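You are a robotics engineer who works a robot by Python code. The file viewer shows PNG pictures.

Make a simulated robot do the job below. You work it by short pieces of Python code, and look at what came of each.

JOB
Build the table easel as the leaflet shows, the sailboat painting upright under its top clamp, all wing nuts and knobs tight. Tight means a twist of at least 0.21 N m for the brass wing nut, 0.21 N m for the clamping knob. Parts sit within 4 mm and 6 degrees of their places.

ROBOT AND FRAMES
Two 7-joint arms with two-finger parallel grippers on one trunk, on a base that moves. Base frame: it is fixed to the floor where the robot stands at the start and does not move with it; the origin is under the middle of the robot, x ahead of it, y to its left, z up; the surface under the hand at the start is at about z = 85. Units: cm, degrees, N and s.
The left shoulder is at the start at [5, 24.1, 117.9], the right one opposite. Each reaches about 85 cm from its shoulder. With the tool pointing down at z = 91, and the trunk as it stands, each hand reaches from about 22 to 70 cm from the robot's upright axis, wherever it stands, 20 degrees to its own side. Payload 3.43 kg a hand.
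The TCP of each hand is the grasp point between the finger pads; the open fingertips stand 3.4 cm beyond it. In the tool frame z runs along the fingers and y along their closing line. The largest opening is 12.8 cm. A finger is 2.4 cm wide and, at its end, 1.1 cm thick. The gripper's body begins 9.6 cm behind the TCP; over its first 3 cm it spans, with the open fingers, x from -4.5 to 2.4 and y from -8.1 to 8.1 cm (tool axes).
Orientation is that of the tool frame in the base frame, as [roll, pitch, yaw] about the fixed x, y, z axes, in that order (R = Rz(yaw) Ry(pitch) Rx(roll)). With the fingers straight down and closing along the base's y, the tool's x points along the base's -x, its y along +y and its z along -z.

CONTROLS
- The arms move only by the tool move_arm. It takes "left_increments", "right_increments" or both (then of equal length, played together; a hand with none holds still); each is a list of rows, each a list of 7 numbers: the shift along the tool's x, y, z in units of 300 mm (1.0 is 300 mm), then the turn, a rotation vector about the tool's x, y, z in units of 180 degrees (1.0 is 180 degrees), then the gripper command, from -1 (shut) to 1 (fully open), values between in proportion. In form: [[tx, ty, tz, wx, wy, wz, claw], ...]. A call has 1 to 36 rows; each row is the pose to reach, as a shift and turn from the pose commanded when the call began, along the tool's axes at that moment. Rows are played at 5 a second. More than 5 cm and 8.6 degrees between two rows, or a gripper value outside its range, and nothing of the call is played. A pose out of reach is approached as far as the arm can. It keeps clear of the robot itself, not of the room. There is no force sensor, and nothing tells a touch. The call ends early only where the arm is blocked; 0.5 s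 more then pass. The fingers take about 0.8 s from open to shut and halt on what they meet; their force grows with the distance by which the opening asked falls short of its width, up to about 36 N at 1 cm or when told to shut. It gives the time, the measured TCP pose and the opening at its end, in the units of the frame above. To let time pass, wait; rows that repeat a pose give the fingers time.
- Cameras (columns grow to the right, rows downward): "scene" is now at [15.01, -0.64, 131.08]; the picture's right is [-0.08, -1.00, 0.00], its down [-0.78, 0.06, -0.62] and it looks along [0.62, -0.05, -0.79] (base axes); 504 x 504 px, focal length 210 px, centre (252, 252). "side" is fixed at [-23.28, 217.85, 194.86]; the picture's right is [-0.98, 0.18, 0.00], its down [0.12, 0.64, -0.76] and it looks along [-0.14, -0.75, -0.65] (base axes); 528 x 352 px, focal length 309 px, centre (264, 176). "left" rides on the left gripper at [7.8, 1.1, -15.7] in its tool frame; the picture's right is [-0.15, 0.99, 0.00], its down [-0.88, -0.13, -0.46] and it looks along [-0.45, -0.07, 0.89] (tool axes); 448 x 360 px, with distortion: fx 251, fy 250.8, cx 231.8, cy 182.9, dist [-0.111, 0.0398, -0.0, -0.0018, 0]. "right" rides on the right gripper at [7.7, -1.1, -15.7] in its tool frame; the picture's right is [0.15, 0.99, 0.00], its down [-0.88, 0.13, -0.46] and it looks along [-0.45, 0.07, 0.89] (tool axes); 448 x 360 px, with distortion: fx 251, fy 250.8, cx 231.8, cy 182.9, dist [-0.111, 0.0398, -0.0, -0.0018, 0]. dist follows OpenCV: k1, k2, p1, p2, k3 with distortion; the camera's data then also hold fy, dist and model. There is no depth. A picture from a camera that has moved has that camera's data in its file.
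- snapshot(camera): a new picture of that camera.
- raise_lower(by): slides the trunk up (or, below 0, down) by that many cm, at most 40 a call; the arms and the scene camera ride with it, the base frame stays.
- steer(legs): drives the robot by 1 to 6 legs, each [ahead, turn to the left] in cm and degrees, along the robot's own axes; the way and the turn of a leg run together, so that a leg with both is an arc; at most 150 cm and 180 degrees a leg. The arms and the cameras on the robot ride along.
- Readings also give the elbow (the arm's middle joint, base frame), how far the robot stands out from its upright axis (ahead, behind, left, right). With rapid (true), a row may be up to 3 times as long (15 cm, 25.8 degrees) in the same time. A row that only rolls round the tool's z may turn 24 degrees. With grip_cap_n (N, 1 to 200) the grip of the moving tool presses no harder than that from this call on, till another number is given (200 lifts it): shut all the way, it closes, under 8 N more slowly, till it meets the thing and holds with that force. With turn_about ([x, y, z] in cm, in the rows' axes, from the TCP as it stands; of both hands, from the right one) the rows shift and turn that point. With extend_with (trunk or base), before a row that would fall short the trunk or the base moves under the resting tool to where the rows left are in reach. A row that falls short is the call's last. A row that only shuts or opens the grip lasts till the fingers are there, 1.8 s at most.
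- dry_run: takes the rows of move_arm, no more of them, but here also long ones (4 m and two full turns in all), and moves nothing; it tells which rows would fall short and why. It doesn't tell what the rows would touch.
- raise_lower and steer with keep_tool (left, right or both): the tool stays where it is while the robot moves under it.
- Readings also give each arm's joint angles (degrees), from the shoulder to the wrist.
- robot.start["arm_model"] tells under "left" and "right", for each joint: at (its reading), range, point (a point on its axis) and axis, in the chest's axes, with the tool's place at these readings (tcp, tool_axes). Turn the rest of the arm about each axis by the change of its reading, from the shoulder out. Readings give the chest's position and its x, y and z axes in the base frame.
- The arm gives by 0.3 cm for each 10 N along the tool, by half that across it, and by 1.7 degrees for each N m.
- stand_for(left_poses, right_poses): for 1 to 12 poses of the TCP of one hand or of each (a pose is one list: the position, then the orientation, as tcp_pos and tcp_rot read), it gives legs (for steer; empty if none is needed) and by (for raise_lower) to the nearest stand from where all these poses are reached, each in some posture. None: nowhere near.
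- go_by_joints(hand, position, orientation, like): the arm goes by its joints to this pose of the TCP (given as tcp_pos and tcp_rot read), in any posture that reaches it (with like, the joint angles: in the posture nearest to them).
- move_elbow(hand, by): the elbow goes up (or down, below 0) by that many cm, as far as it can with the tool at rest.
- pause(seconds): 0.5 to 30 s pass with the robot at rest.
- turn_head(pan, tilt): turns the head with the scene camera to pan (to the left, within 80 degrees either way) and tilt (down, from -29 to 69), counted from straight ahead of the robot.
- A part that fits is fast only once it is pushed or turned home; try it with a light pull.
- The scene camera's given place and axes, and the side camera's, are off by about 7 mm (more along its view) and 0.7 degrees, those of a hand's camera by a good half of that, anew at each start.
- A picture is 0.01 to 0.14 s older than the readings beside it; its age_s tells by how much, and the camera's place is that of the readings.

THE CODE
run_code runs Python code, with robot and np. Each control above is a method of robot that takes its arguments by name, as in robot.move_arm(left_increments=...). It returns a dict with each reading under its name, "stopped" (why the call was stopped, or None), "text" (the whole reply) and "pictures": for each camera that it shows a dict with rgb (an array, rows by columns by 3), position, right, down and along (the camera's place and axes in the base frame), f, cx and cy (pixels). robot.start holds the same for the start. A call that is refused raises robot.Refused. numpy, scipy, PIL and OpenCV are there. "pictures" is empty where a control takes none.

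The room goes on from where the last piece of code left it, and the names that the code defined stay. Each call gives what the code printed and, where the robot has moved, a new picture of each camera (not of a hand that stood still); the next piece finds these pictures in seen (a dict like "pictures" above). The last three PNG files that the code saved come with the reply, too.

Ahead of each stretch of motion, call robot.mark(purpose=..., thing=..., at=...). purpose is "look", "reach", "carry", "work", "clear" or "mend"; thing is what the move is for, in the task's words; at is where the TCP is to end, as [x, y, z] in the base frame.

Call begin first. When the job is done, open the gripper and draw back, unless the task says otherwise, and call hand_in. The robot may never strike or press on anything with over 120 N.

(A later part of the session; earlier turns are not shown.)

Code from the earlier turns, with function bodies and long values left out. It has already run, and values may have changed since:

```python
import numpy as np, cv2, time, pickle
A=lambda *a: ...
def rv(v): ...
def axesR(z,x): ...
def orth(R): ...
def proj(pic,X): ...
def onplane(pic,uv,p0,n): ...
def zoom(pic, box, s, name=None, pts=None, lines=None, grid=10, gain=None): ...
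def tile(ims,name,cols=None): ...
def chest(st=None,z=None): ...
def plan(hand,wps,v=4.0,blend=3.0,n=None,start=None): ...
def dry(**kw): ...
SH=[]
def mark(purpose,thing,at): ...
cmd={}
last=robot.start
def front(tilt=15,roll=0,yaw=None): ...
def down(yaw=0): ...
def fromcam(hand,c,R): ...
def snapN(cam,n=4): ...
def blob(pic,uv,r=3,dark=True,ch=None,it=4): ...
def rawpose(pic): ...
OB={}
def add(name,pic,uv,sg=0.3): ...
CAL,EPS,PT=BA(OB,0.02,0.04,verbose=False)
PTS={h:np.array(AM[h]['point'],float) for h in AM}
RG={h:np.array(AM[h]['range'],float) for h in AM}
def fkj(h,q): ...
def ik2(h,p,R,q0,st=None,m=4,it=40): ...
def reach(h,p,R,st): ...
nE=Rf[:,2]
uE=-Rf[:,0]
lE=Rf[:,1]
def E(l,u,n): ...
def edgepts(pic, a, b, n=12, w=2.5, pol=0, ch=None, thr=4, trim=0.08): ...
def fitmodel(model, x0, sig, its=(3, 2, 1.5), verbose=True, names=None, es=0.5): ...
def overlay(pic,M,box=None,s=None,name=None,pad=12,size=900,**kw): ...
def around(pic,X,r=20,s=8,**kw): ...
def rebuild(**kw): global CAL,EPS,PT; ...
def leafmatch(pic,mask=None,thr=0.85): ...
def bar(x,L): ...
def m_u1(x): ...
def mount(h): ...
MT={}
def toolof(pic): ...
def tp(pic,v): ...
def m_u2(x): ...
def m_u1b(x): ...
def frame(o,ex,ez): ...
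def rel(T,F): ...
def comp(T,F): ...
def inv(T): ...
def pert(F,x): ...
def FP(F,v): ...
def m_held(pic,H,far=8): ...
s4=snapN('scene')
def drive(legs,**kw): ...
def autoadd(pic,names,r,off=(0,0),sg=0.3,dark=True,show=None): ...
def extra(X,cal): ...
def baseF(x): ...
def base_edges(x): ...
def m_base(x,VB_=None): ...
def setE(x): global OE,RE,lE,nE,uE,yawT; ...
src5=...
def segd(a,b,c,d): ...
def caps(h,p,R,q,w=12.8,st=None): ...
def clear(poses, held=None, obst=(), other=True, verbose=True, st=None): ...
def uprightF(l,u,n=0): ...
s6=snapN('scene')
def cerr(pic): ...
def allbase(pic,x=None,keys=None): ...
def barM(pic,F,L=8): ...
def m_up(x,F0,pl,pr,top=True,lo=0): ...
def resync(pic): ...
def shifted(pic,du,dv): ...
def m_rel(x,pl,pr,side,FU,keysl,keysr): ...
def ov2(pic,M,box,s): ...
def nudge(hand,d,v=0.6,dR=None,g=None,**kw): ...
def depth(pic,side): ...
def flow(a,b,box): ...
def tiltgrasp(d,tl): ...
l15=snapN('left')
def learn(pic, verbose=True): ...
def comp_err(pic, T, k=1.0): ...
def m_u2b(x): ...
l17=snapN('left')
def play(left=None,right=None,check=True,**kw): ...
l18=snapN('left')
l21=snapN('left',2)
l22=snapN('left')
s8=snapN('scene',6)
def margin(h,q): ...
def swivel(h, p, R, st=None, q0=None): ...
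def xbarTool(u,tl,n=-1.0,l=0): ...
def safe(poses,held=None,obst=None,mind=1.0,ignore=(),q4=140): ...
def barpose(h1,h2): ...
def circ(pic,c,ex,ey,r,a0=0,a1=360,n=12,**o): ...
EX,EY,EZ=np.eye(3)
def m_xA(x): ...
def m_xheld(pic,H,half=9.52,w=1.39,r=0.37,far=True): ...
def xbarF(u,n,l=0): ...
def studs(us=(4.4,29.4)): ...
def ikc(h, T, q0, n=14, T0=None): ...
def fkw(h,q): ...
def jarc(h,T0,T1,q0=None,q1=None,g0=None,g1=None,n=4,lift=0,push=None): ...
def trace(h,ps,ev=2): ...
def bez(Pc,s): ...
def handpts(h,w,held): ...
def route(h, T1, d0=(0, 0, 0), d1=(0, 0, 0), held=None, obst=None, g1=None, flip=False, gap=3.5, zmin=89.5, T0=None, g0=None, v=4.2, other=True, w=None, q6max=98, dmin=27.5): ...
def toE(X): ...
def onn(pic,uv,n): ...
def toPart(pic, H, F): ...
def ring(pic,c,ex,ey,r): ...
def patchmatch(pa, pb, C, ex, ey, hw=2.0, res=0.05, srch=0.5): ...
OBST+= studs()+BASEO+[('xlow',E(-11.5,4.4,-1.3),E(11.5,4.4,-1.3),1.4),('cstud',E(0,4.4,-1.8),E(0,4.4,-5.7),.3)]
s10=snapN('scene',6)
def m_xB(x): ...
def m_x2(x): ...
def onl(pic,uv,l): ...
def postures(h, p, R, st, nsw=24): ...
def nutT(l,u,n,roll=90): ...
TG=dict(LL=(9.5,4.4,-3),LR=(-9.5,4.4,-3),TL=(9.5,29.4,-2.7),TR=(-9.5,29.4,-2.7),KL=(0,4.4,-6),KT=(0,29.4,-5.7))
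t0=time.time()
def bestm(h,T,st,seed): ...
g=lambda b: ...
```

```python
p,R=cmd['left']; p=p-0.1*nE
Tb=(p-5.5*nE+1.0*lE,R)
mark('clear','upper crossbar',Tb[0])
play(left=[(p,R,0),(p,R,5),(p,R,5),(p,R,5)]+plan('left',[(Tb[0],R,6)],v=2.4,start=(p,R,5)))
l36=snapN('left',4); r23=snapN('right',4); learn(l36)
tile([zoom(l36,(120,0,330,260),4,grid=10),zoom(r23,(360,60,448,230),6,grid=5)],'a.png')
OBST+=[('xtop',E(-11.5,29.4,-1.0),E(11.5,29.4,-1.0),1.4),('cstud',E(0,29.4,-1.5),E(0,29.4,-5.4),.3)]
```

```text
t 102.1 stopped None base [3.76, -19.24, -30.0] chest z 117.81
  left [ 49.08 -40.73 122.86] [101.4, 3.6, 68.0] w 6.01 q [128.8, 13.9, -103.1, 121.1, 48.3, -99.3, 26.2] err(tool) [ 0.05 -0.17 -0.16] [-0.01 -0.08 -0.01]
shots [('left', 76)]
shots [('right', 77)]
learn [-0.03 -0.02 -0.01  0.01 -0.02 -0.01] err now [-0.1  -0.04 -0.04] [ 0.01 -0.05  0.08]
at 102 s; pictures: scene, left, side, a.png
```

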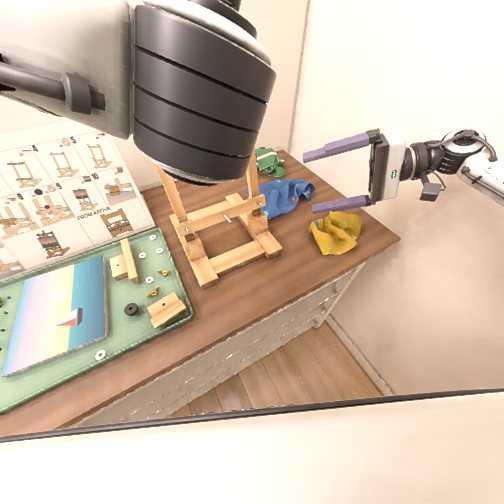

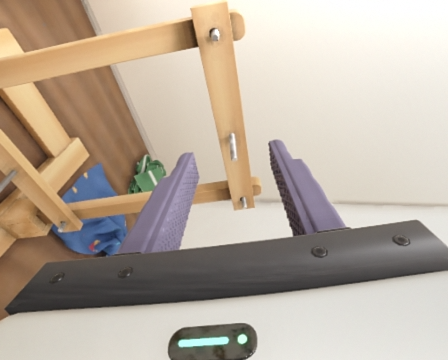

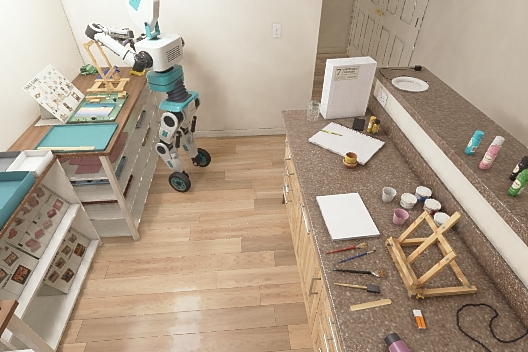

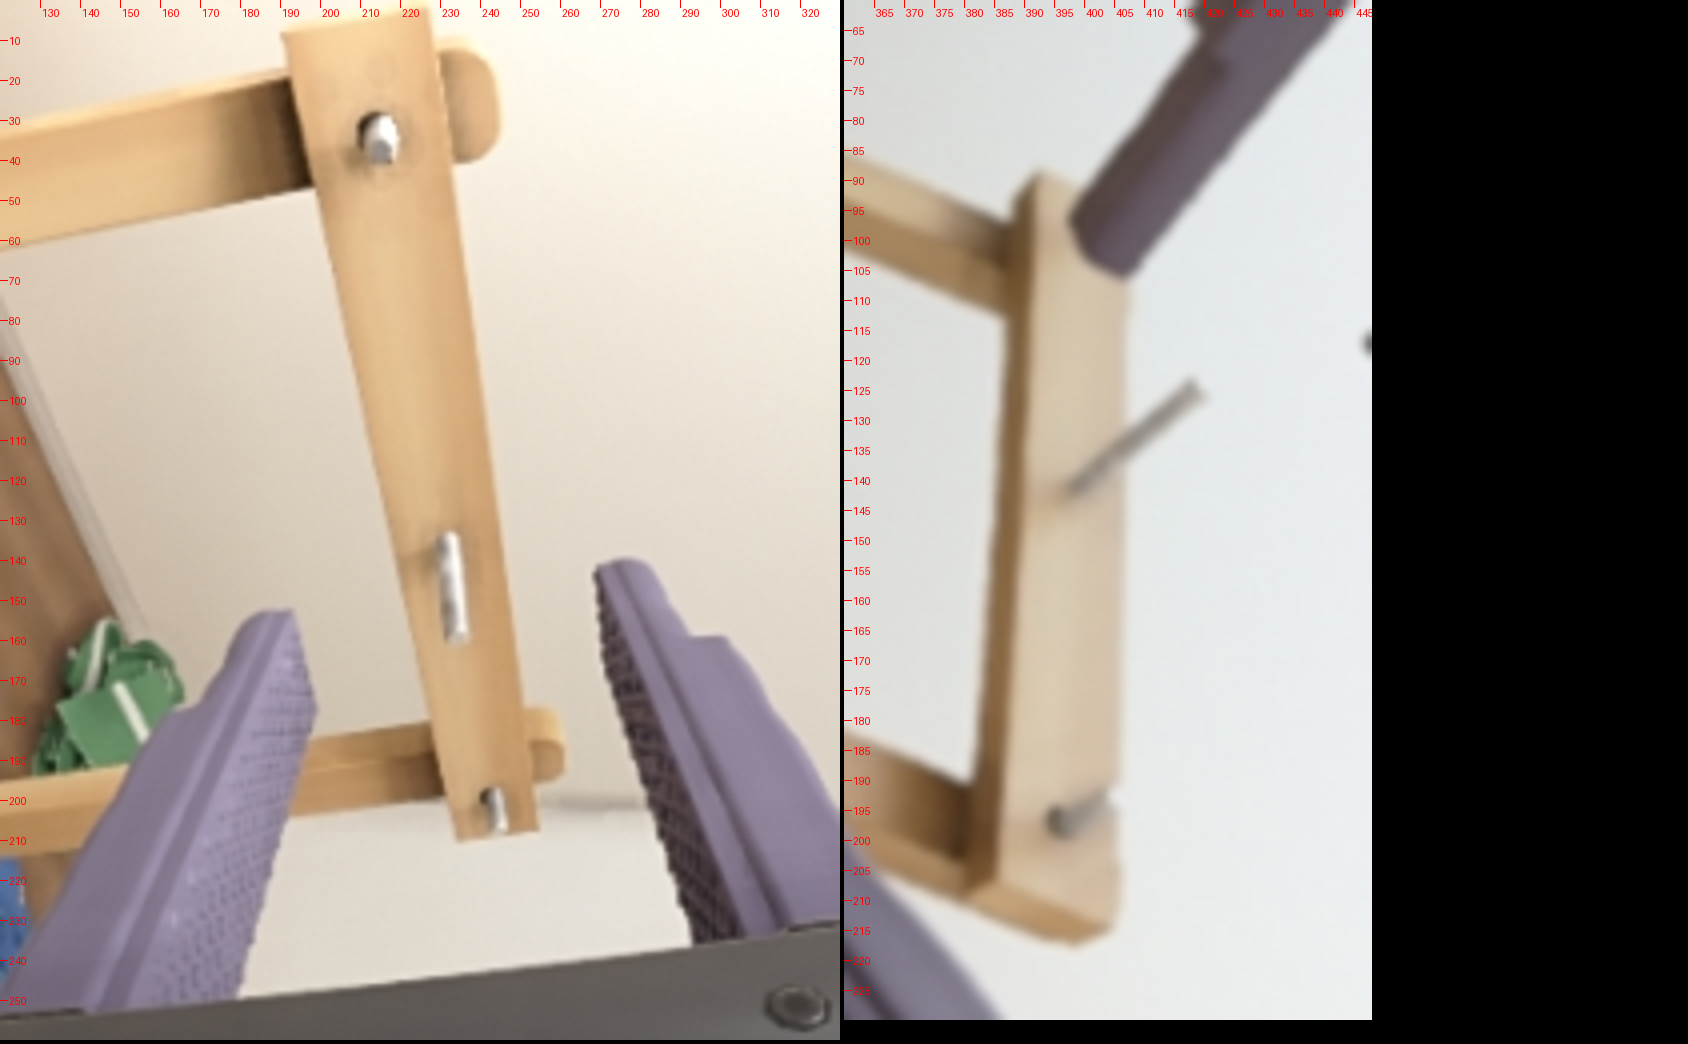

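```python
stn=(-2.5,-14.8,-39.5)
Tn=comp(chest(stn),rel(chest(),cmd['left']))
mark('reach','washers',Tn[0])
r=drive([[-7.7,-9.5]])
s11=snapN('scene',6); l37=snapN('left',2); r24=snapN('right',2)
PAIRS={'left':[],'right':[]}
for pic in (l37,r24):
    h=pic['cam']; PAIRS[h].append([cmd[h],cmd[h]]); learn(pic)
zoom(s11,(40,180,300,380),5,'a.png',grid=20,pts=proj(s11,[PT[k] for k in('w3','w4','w5','w6','w2','nC','nD','k2')]))
```

```text
None
t 103.4 stopped None base [-2.76, -14.78, -40.0] chest z 117.97
  left [ 38.57 -43.79 122.97] [101.4, 3.4, 58.3] w 6.01 q [128.8, 13.9, -103.0, 121.1, 48.3, -99.4, 26.2] err(tool) [ 0.02 -0.2   0.06] [ 0.04 -0.02  0.15]
  right [ 26.68 -64.48 103.76] [109.7, 0.1, 129.1] w 12.78 q [59.2, 57.1, -55.6, 82.0, -42.1, 63.9, -163.5] err(tool) [-0.22 -0.06  0.1 ] [-0.17 -0.14 -0.01]
shots [('scene', 78)]
shots [('left', 79)]
shots [('right', 80)]
learn [ 0.06  0.02 -0.09 -0.   -0.01 -0.03] err now [ 0.06  0.02 -0.09] [-0.01 -0.03  0.01]
learn [ 0.06 -0.03 -0.17  0.03 -0.01 -0.04] err now [ 0.06 -0.03 -0.17] [-0.03 -0.03  0.03]
at 103 s; pictures: scene, right, left, side, a.png
```

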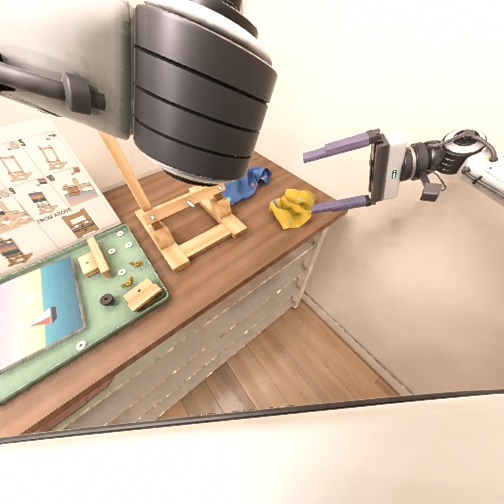

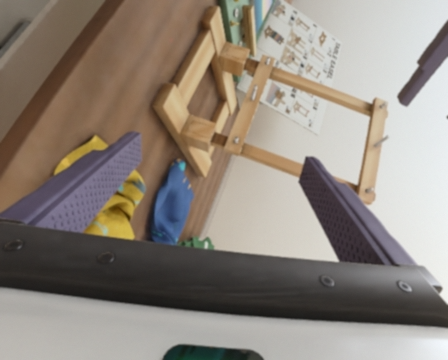

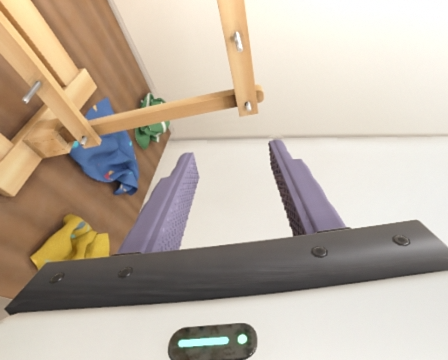

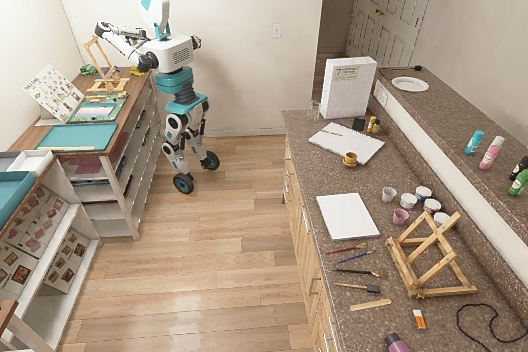

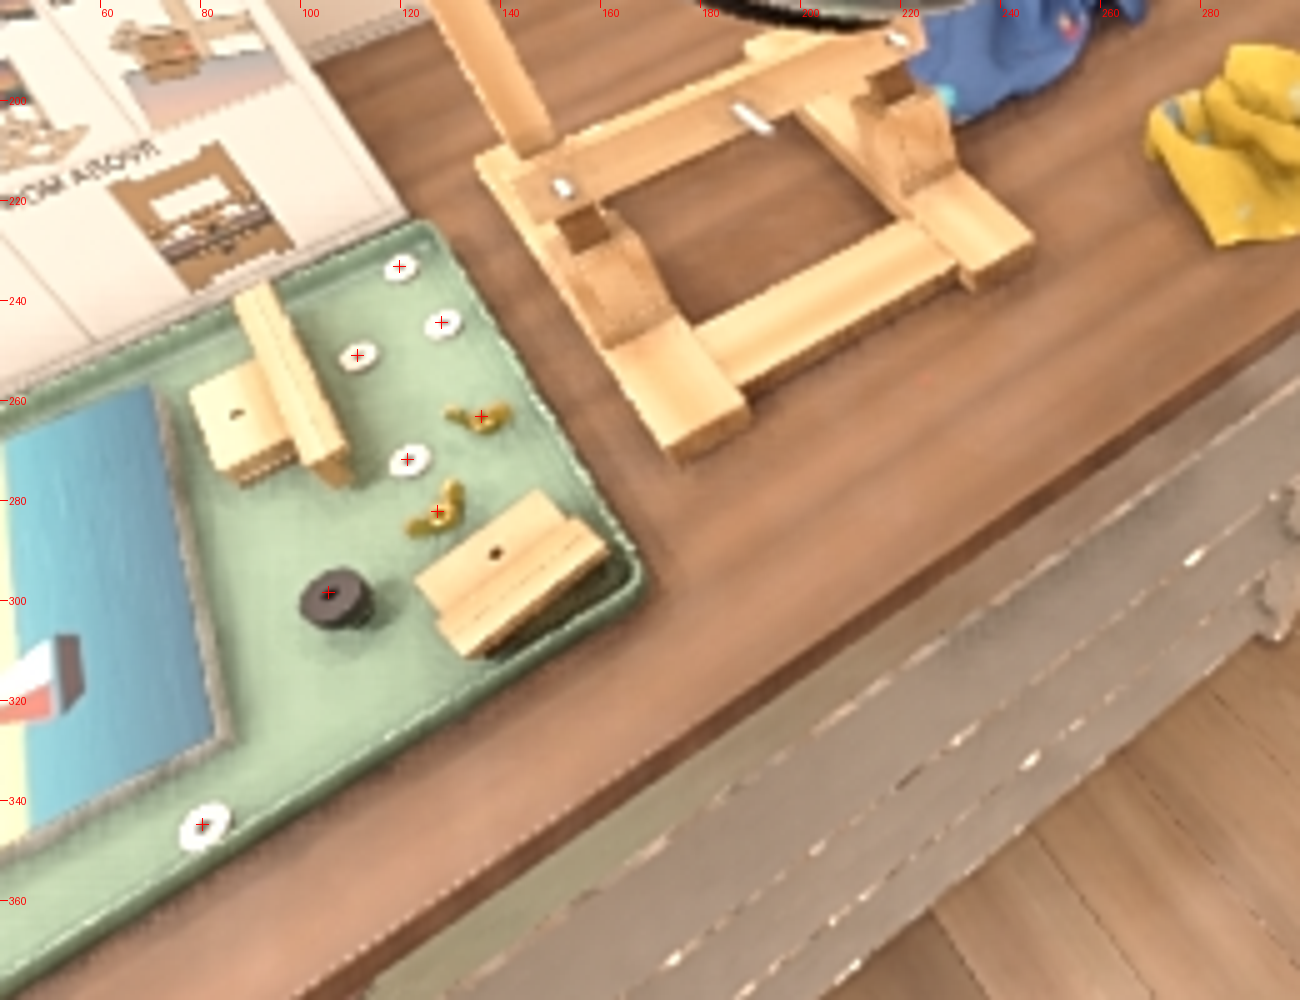

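```python
def armlines(pic,h,r=4.5,a=(-4.5,4.5),w=None):
    rd=pic['read']; c=A(rd['chest position']); Rc=orth(np.array(rd['chest axes']).T); q=A(rd[h+'_joint angles'])
    p,R,J,pt=fkj(h,q); ax=Rc@J[3:,5]/20; wc=c+Rc@pt[5]; T=(c+Rc@p,Rc@R); e1=T[1][:,2]; e2=np.cross(ax,e1); L=[]
    for t in a: L.append(ring(pic,wc+t*ax,e1,e2,r))
    for z,rr in ((-18,3.5),): L.append(ring(pic,FP(T,(0,0,z)),T[1][:,0],T[1][:,1],rr))
    for z in(-9.6,-15.5): L.append(proj(pic,FP(T,[(2.4,7,z),(2.4,-7,z),(-4.5,-7,z),(-4.5,7,z),(2.4,7,z)])))
    for z in(-15.7,-18.5): L.append(proj(pic,FP(T,[(10,3.3,z),(10,-3.3,z),(5.7,-3.3,z),(5.7,3.3,z),(10,3.3,z)])))
    return L
tile([zoom(s6,(200,0,400,200),4.5,lines=armlines(s6,'left'),grid=0),zoom(s8,(80,100,280,300),4.5,lines=armlines(s8,'left'),grid=0)],'a.png')
tile([zoom(s10,(300,100,504,240),5,lines=armlines(s10,'right'),grid=0),zoom(s4,(20,60,224,220),4.4,lines=armlines(s4,'left'),grid=0)],'b.png')
```

```text
at 103 s; pictures: a.png
```

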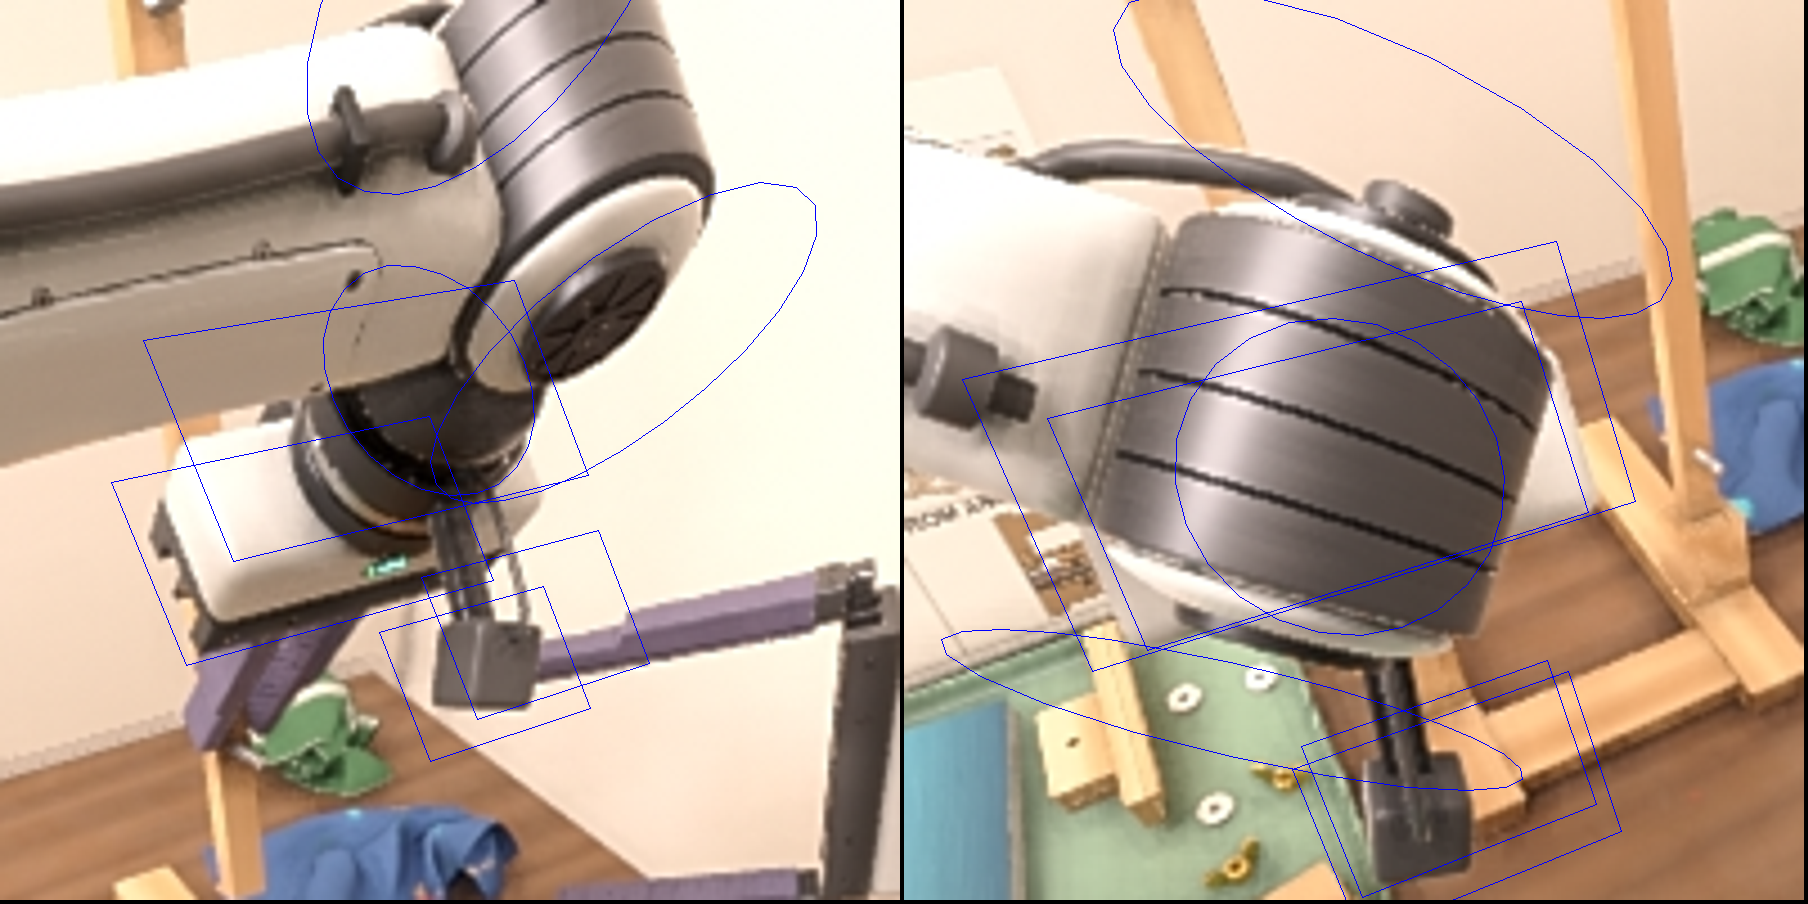

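```python
def caps(h,p,R,q,w=12.8,st=None):
    c,Rc=chest(st); pt=fkj(h,q)[3]@Rc.T+c; T=(p,R); cy=1.1 if h=='left' else -1.1; by=max(5.8,w/2+0.7)
    C=[('upper',pt[1],pt[3],5.5),('fore',pt[3],pt[5],4.2),('wrist',pt[5],pt[5],4.7),('flange',pt[5],FP(T,(0,0,-16)),3.4),('cam',FP(T,(8,cy,-17)),FP(T,(4,cy,-17.5)),2.4)]
    for x_ in(-3.5,1.4):
        for z_ in(-10.6,-14.5): C.append(('body',FP(T,(x_,-by,z_)),FP(T,(x_,by,z_)),1.1))
    for s in(-1,1): C.append(('finger',FP(T,(0,s*(w/2+.6),2.3)),FP(T,(0,s*(w/2+1),-10)),1.3))
    return C
def handpts(h,w,held):
    cy=1.1 if h=='left' else -1.1; Q=[]; by=max(5.8,w/2+0.7)
    for s in(-1,1):
        for z,r in((2.3,1.3),(0,1.4),(-3,1.5),(-6,1.6),(-9,1.7)): Q.append((0,s*(w/2+.6),z,r))
    for y in np.linspace(-by+.5,by-.5,5):
        for x_ in(-3,1):
            for z_ in (-11,-14): Q.append((x_,y,z_,1.7))
    Q+=[(8,cy,-17,2.4),(5,cy,-17,2),(0,0,-18,3.6),(0,0,-23.6,4.8)]
    for a,b,r in held or []:
        n=int(np.linalg.norm(A(b)-A(a))/1.8)+2
        Q+=[(*(A(a)+(A(b)-A(a))*t),r) for t in np.linspace(0,1,n)]
    return np.array(Q,float)
src5=src5[src5.index('def clear'):]; exec(src5)
ZG=85.5
def pickT(xy,yaw,z): return A(xy[0],xy[1],z+3.4),down(yaw)
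Tg=pickT(PT['w4'],-96,ZG+0.08); Tp=(Tg[0]+A(0,1.0,5),Tg[1])
ps=route('left',Tp,d0=-2*nE+4*lE,d1=(-2,6,3),g1=3.4,zmin=92,gap=3)
Rr=front(14,90,44); pr=fromcam('right',(21,-67.5,108.5),Rr)
psr=plan('right',[(pr,Rr)],v=2.5)
trace('left',ps); trace('right',psr)
safe({'left':ps,'right':psr},mind=0.5)
safe({'left':ps+plan('left',[Tg],v=2,start=ps[-1])},mind=0.5,ignore=('table',))
```

```text
route cost 0.0 [0. 0. 0. 0. 0. 0. 0. 0. 0. 0. 0. 0.]
   0 [ 38. -42. 123.] 0.0 [ 129.   16. -102.  124.   50. -100.   27.] [ 39. -10. 137.]
   2 [ 41. -37. 119.] 0.0 [ 127.   27. -100.  129.   58.  -98.   25.] [ 42.  -5. 135.]
   4 [ 45. -33. 115.] 0.0 [ 124.   39. -100.  130.   66.  -93.   19.] [ 44.   1. 132.]
   6 [ 48. -29. 110.] 0.01 [ 120.   49. -102.  125.   73.  -87.   10.] [ 46.   5. 129.]
   8 [ 52. -26. 105.] 0.01 [ 115.   55. -104.  116.   81.  -84.   -2.] [ 46.   8. 126.]
   10 [ 56. -24. 100.] 0.01 [ 109.   56. -106.  101.   90.  -83.  -15.] [ 46.   8. 124.]
   12 [ 60. -24.  95.] 0.01 [ 101.   48. -107.   79.   99.  -83.  -27.] [ 47.   3. 122.]
   13 [ 61. -25.  94.] 0.0 [ 100.   45. -107.   74.   99.  -82.  -29.] [ 48.   2. 121.]
   0 [ 27. -64. 104.] 0.02 [  60.   56.  -56.   81.  -42.   64. -164.] [-17. -66. 109.]
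   2 [ 31. -64. 105.] 0.0 [  62.   49.  -56.   74.  -43.   65. -164.] [-13. -66. 109.]
   4 [ 35. -63. 105.] 0.01 [  66.   41.  -57.   66.  -43.   68. -166.] [ -9. -66. 109.]
   6 [ 37. -62. 106.] 0.0 [  68.   35.  -57.   59.  -43.   69. -167.] [ -6. -65. 109.]
rows 14 ik {'left': 0.02, 'right': 0.02} closest [((2.2, 13), ('left', 'wrist', 'xtop')), ((2.7, 13), ('left', 'fore', 'xtop')), ((3.3, 13), ('left', 'body', 'uprL')), ((3.3, 13), ('left', 'wrist', 'uprL')), ((3.5, 7), ('left', 'finger', 'uprL')), ((3.5, 13), ('left', 'flange', 'xtop'))]
   left q end [ 100.   45. -107.   74.   99.  -82.  -29.] min [ 100.   16. -107.   74.   50. -100.  -29.] max [ 129.   56. -100.  130.   99.  -82.   27.]
   right q end [  68.   35.  -57.   59.  -43.   69. -167.] min [  60.   35.  -57.   59.  -43.   64. -167.] max [  68.   56.  -56.   81.  -42.   69. -164.]
rows 19 ik {'left': 0.02} closest [((0.1, 18), ('left', 'finger', 'table')), ((1.7, 18), ('left', 'body', 'xlow')), ((2.2, 13), ('left', 'wrist', 'xtop')), ((2.3, 18), ('left', 'body', 'uprL')), ((2.5, 18), ('left', 'wrist', 'uprL')), ((2.7, 13), ('left', 'fore', 'xtop'))]
   left q end [  94.   43. -108.   71.   98.  -77.  -29.] min [  94.   16. -108.   71.   50. -100.  -29.] max [ 129.   56. -100.  130.   99.  -77.   27.]
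at 103 s; pictures: none, as the robot has not moved
```

```python
Rr=front(14,97,44); pr=fromcam('right',(21,-67.5,108.5),Rr)
psr=plan('right',[(pr,Rr)],v=2.5)
mark('reach','first washer',Tg[0])
play(left=ps,right=psr)
l38=snapN('left',4); r25=snapN('right',4); learn(l38); learn(r25)
zoom(l38,(60,0,400,260),4,'a.png',grid=20)
```

```text
t 106.8 stopped None base [-2.79, -14.76, -40.1] chest z 118.11
  left [ 60.87 -25.06  93.84] [-179.8, -0.2, 84.2] w 3.43 q [98.4, 44.9, -105.4, 73.7, 98.5, -83.0, -28.5] err(tool) [-0.12 -0.    0.14] [ 0.2  0.2 -0.2]
  right [ 37.46 -62.49 104.96] [104.3, -6.7, 132.2] w 12.78 q [67.1, 34.9, -57.4, 57.9, -43.0, 69.6, -161.9] err(tool) [-0.04  0.12  0.02] [ 0.19 -0.12 -0.06]
shots [('left', 81)]
shots [('right', 82)]
learn [ 0.   -0.06 -0.07 -0.    0.06 -0.01] err now [ 0.04 -0.16 -0.05] [ 0.21  0.18 -0.09]
learn [ 0.04 -0.01 -0.07 -0.05  0.   -0.  ] err now [ 0.06 -0.01 -0.02] [ 0.06 -0.02 -0.07]
at 107 s; pictures: scene, right, left, side, a.png
```

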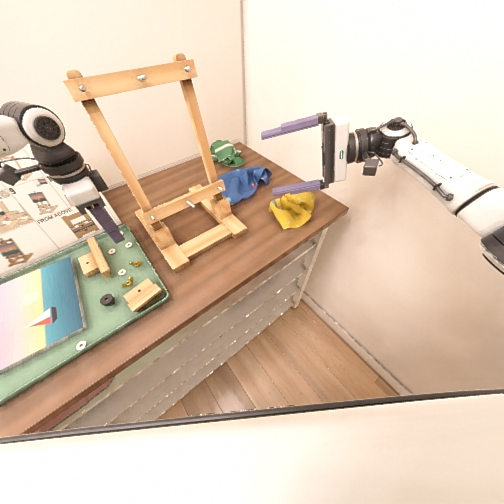

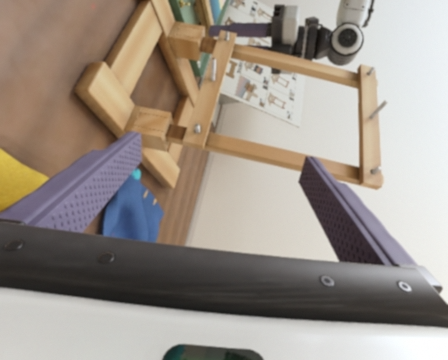

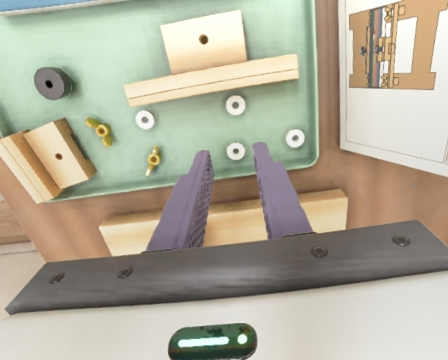

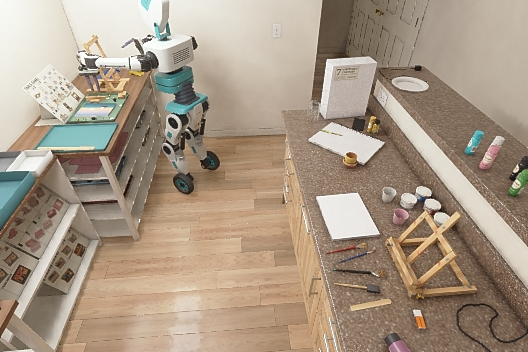

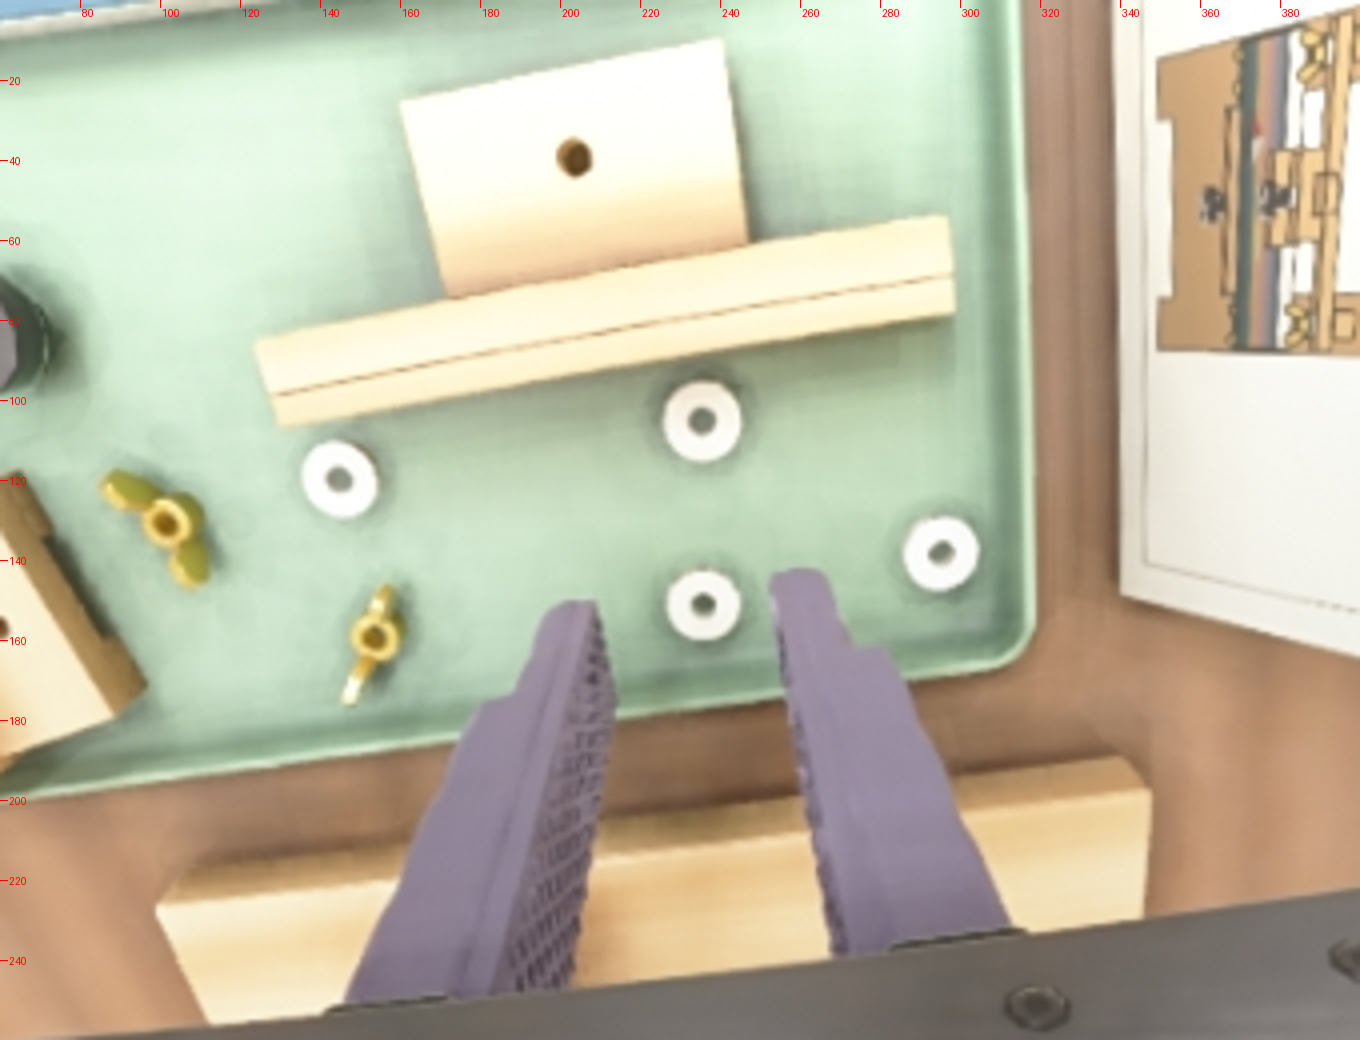

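```python
for k,r_ in (('w3',5.5),('w4',5.5),('w5',5.5),('w6',5.5),('lh',7),('ch',5),('nC',4),('nD',4)): add(k,l38,blob(l38,proj(l38,PT[k]),r_),0.25)
add('k2',l38,blob(l38,proj(l38,PT['k2']),4.5),0.3)
ims=autoadd(l22,['w4','w5','w6'],2.8)+autoadd(l21,['w4','w5','w6'],2.8)
for k in ('nC','nD'): OB[k]=[o for o in OB[k] if SH[o[0]]['cam']!='right']
rebuild(extra=extra,sp=0.045,sr=0.07,verbose=False); print(CAL,EPS[l38['id']])
for n in ('w1','w2','w3','w4','w5','w6','nA','nB','nC','nD','k1','k2','ch','lh','xAH2'): print(n,PT[n])
def m_w(x):
    M=[]
    for i,k in enumerate(('w3','w4','w5','w6')):
        c=A(x[4+2*i],x[5+2*i],x[0]); M+=circ(l38,c,EX,EY,x[1],n=12)+circ(l38,c,EX,EY,x[2],n=8)
        if k!='w3':
            M+=circ(l18,c,EX,EY,x[1],n=10,w=1.5)+circ(l18,c-x[3]*EZ,EX,EY,x[1],a0=150,a1=200,n=3,w=1.5)
    return M
xw=fitmodel(m_w,np.r_[86.0,0.9,.32,.45,np.concatenate([PT[k][:2] for k in ('w3','w4','w5','w6')])],[.2,.2,.1,.2]+[.1]*8,names=['z','R','r','t']+list('abcdefgh'),its=(2,1.5),verbose=False); print(xw)
tile([ov2(l38,m_w(xw),(215,90,310,165),9),ov2(l18,m_w(xw),(275,0,345,65),10),around(l15,PT['w1'],r=16,s=16),around(l17,PT['w2'],r=16,s=16,pts=[])],'a.png',2)
```

```text
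{'left': array([ 0.13,  0.26, -0.18,  0.17, -0.62,  0.12]), 'right': array([0.6 , 0.29, 0.71, 0.04, 0.07, 0.05]), 'scene': array([-0.2 ,  0.1 , -0.57, -0.19, -0.37,  0.37]), 'side': array([-0.,  0., -0.,  0.,  0., -0.])} [-0.03 -0.02 -0.02  0.03 -0.03  0.01]
w1 [44.67 11.74 85.92]
w2 [41.65 -6.99 85.91]
w3 [ 53.18 -20.63  85.93]
w4 [ 60.89 -25.95  85.92]
w5 [ 61.97 -21.56  85.92]
w6 [ 66.9  -26.08  85.93]
nA [61.56 10.97 86.32]
nB [66.78 10.51 86.32]
nC [ 48.7  -20.45  86.34]
nD [ 52.61 -24.61  86.26]
k1 [56.13 11.81 87.76]
k2 [ 46.88 -15.16  87.76]
ch [ 43.76 -21.45  87.42]
lh [ 60.9  -15.65  87.38]
xAH2 [75.1  26.11 86.58]
[ 85.92   0.91   0.31   0.04  53.17 -20.65  60.88 -25.98  61.98 -21.59  66.9  -26.11]
at 107 s; pictures: a.png
```

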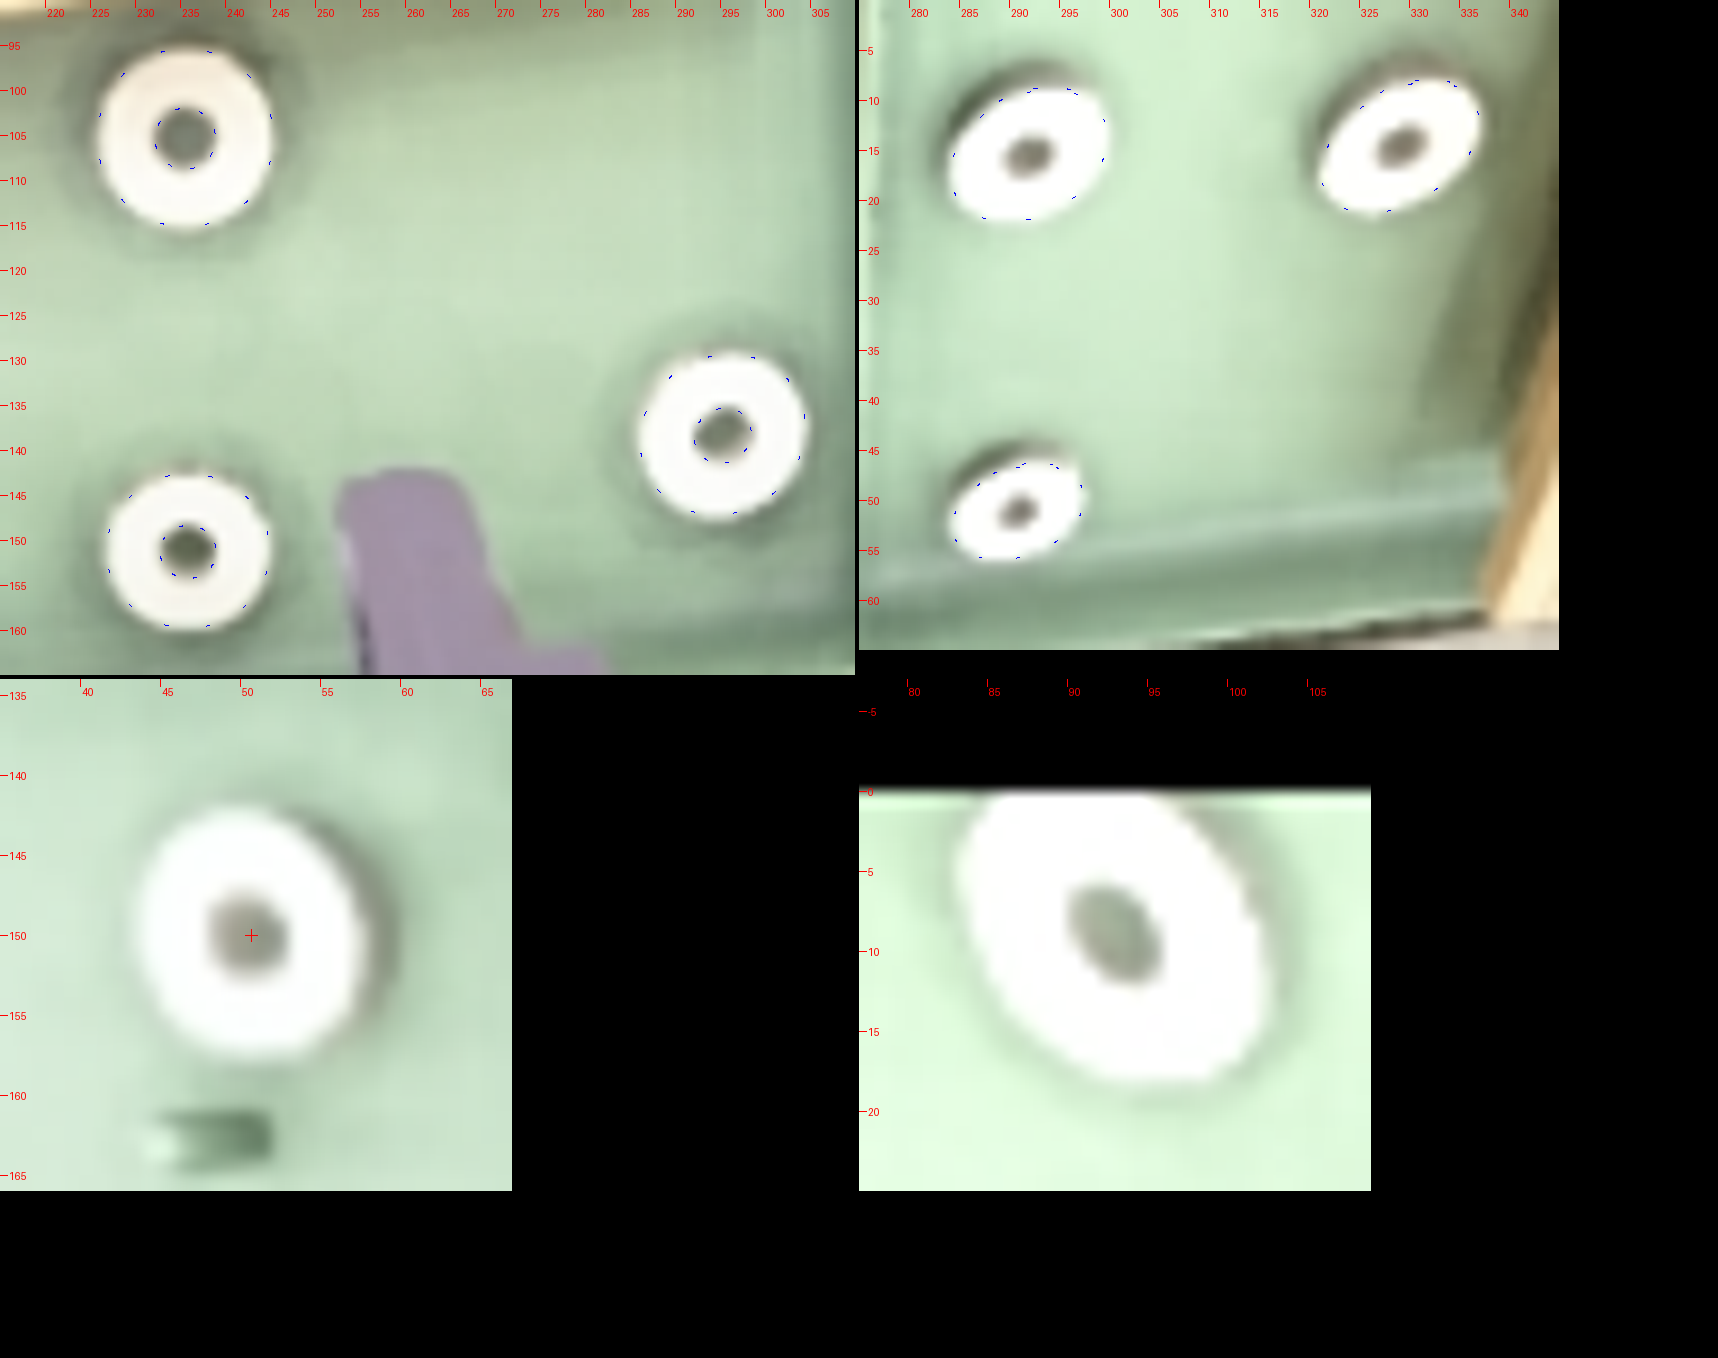

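```python
ZG=85.45
def pick(pic,Tg,wopen,v=1.8,cap=None):
    h=pic['cam']; T=comp_err(pic,Tg,0.8)
    ps=plan(h,[(T[0]-2.0*T[1][:,2],T[1],wopen),(T[0],T[1],wopen)],v=v,blend=1.5)
    kw={} if cap is None else dict(grip_cap_n=cap)
    return play(**{h:ps+[(T[0],T[1],0)]},**kw)
def toolof(pic):
    c,Rc=rawpose(pic); e=EPS.get(pic['id'])
    if e is not None:
        cc=CAL[pic['cam']]; p1=c+Rc@(cc[:3]+e[:3]); R1=Rc@rv(cc[3:]+e[3:]); Rc=R1@rv(cc[3:]).T; c=p1-Rc@cc[:3]
    t,Rm=MT[pic['cam']]; R=Rc@Rm.T; return c-R@t,R
Tg=pickT(xw[6:8],-96,ZG+0.03)
mark('reach','first washer',Tg[0])
pick(l38,Tg,2.9)
l39=snapN('left',3); print(cerr(l39),'tips z',FP(toolof(l39),(0,0,3.4)))
zoom(l39,(195,125,275,195),12,'a.png',grid=5)
```

```text
t 108.8 stopped None base [-2.8, -14.76, -40.1] chest z 117.85
  left [ 60.78 -25.78  88.76] [179.9, 0.2, 83.7] w 1.66 q [94.6, 43.0, -108.5, 72.0, 98.2, -76.4, -29.0] err(tool) [ 0.09 -0.11  0.16] [ 0.08 -0.03  0.24]
shots [('left', 83)]
(array([-0.01,  0.06, -0.07]), array([0.09, 0.16, 0.23])) tips z [ 60.87 -25.83  85.45]
at 109 s; pictures: scene, left, side, a.png
```

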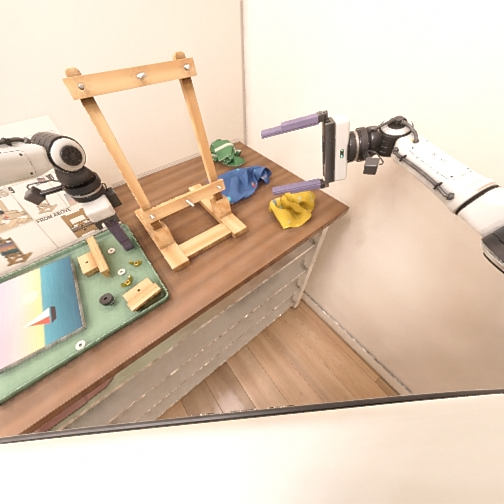

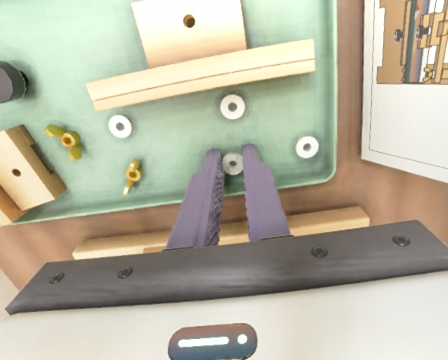

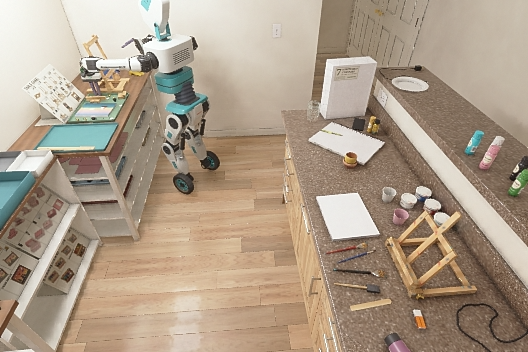

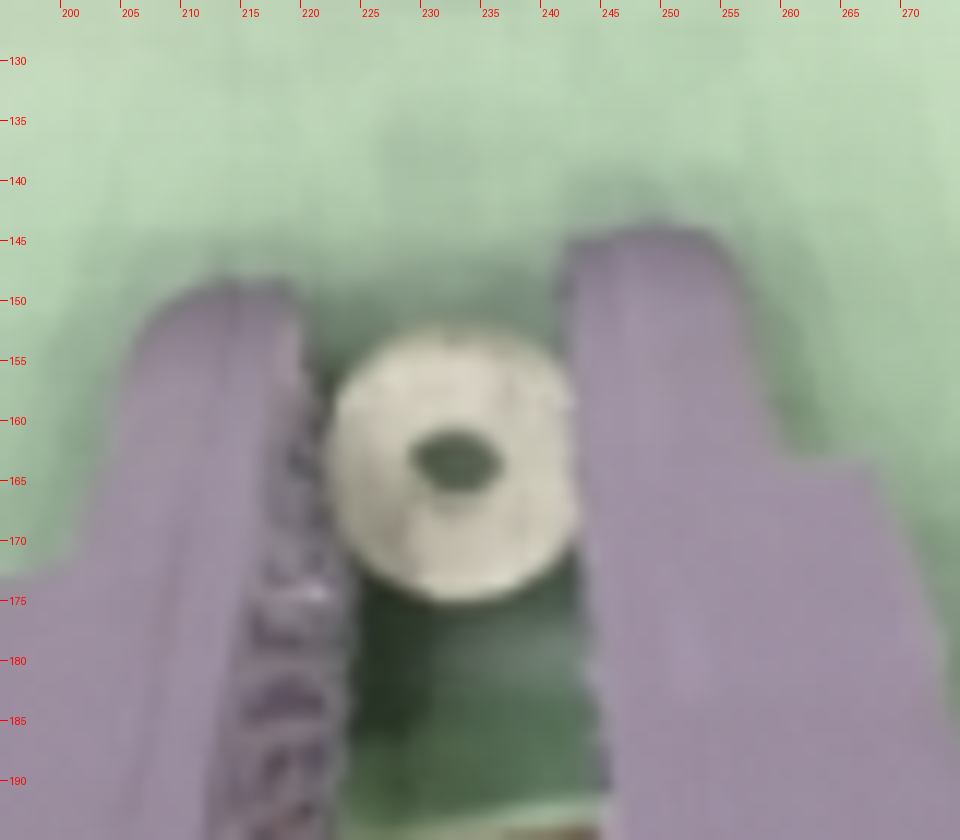

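```python
def inhand(pic,uv,z):
    T=toolof(pic); X=onplane(pic,uv,FP(T,(0,0,z)),T[1][:,2]); return T[1].T@(X-T[0])
u_=blob(l39,(233,163.4),5.5); print(u_,inhand(l39,u_,3.18))
STUD=dict(LL=A(9.47,4.38,-3.3),LR=A(-9.51,4.40,-3.3),TL=A(9.53,29.45,-2.95),TR=A(-9.48,29.48,-2.9))
def sqT(lun,roll=90,off=(0,0,3.4)):
    R=axesR(nE,-uE)@rv([0,0,roll]); return E(*lun)-R@A(off),R
wh=inhand(l39,u_,3.18)
T=sqT(STUD['LL']+A(0,0,-3.2),90,(wh[0],wh[1],3.4))
ps=route('left',T,d0=(0,2,10),d1=-3*nE+3*lE+3*uE,zmin=91,gap=3,v=3.8); trace('left',ps)
safe({'left':ps},mind=0.5,ignore=('table',)); print(dry(left=ps))
```

```text
[232.88 163.64] [-0.21 -0.06  3.18]
route cost 1.3 [-0.  3. -2.  0.  1. -0. -1. -4.  0.  0. -1.  0.]
   0 [ 61. -26.  90.] 0.02 [  96.   44. -108.   73.   98.  -78.  -28.] [ 48.   1. 120.]
   2 [ 59. -24.  96.] 0.0 [ 105.   52. -109.   93.   90.  -77.  -17.] [ 47.   6. 123.]
   4 [ 56. -24.  98.] 0.01 [ 110.   56. -111.  112.   75.  -77.    1.] [ 46.   8. 124.]
   6 [ 53. -25.  99.] 0.01 [ 111.   52. -114.  125.   59.  -84.   19.] [ 46.   6. 125.]
   8 [ 50. -27. 100.] 0.01 [ 109.   41. -117.  132.   48.  -97.   36.] [ 47.   0. 125.]
   10 [ 47. -29. 101.] 0.01 [ 105.   26. -120.  131.   41. -113.   48.] [ 46.  -8. 124.]
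   12 [ 45. -31. 100.] 0.0 [ 110.    2. -135.  123.   50. -113.   67.] [ 39. -18. 127.]
   13 [ 45. -33.  99.] 0.0 [ 108.    0. -136.  119.   49. -113.   67.] [ 39. -19. 126.]
rows 14 ik {'left': 0.02} closest [((1.5, 0), ('left', 'finger', 'table')), ((2.7, 13), ('left', 'finger', 'stud')), ((2.8, 0), ('left', 'body', 'uprL')), ((2.8, 0), ('left', 'wrist', 'uprL')), ((2.9, 1), ('left', 'wrist', 'xtop')), ((3.0, 0), ('left', 'body', 'xlow'))]
   left q end [ 108.    0. -136.  119.   49. -113.   67.] min [  96.    0. -136.   73.   41. -113.  -28.] max [ 111.   56. -108.  132.   98.  -76.   67.]
every row is in reach
at 109 s; pictures: scene, side
```

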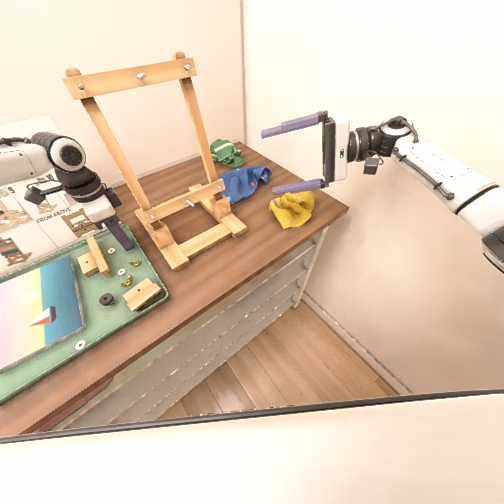

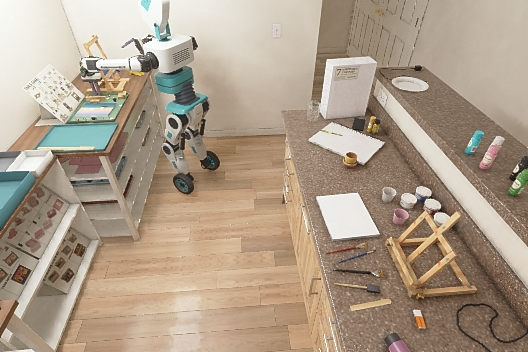

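```python
ps=route('left',T,d0=(0,2,10),d1=-3*nE+3*lE+3*uE,zmin=91,gap=3,v=3.2)
mark('carry','first washer',T[0]+4.6*nE)
play(left=ps)
l40=snapN('left',5); r26=snapN('right',4); learn(l40); print(last['left_elbow'])
tile([zoom(l40,(195,115,275,195),11,grid=5,pts=[proj(l40,E(*STUD['LL']))]),around(r26,E(*STUD['LL']),r=40,s=8)],'a.png')
```

```text
route cost 1.3 [-0.  3. -2.  0.  1. -0. -1. -4.  0.  0. -1.  0.]
t 112.8 stopped None base [-2.8, -14.76, -40.1] chest z 118.3
  left [ 44.91 -32.61  98.38] [102.1, -0.4, 83.9] w 1.66 q [107.0, 0.2, -136.2, 118.7, 49.1, -113.4, 66.9] err(tool) [-0.08 -0.17 -0.2 ] [0.1  0.18 0.37]
shots [('left', 84)]
shots [('right', 85)]
learn [-0.04 -0.   -0.02  0.06  0.04  0.03] err now [-0.08 -0.04 -0.06] [0.05 0.18 0.35]
[39.0, -19.65, 125.8]
at 113 s; pictures: scene, left, side, a.png
```

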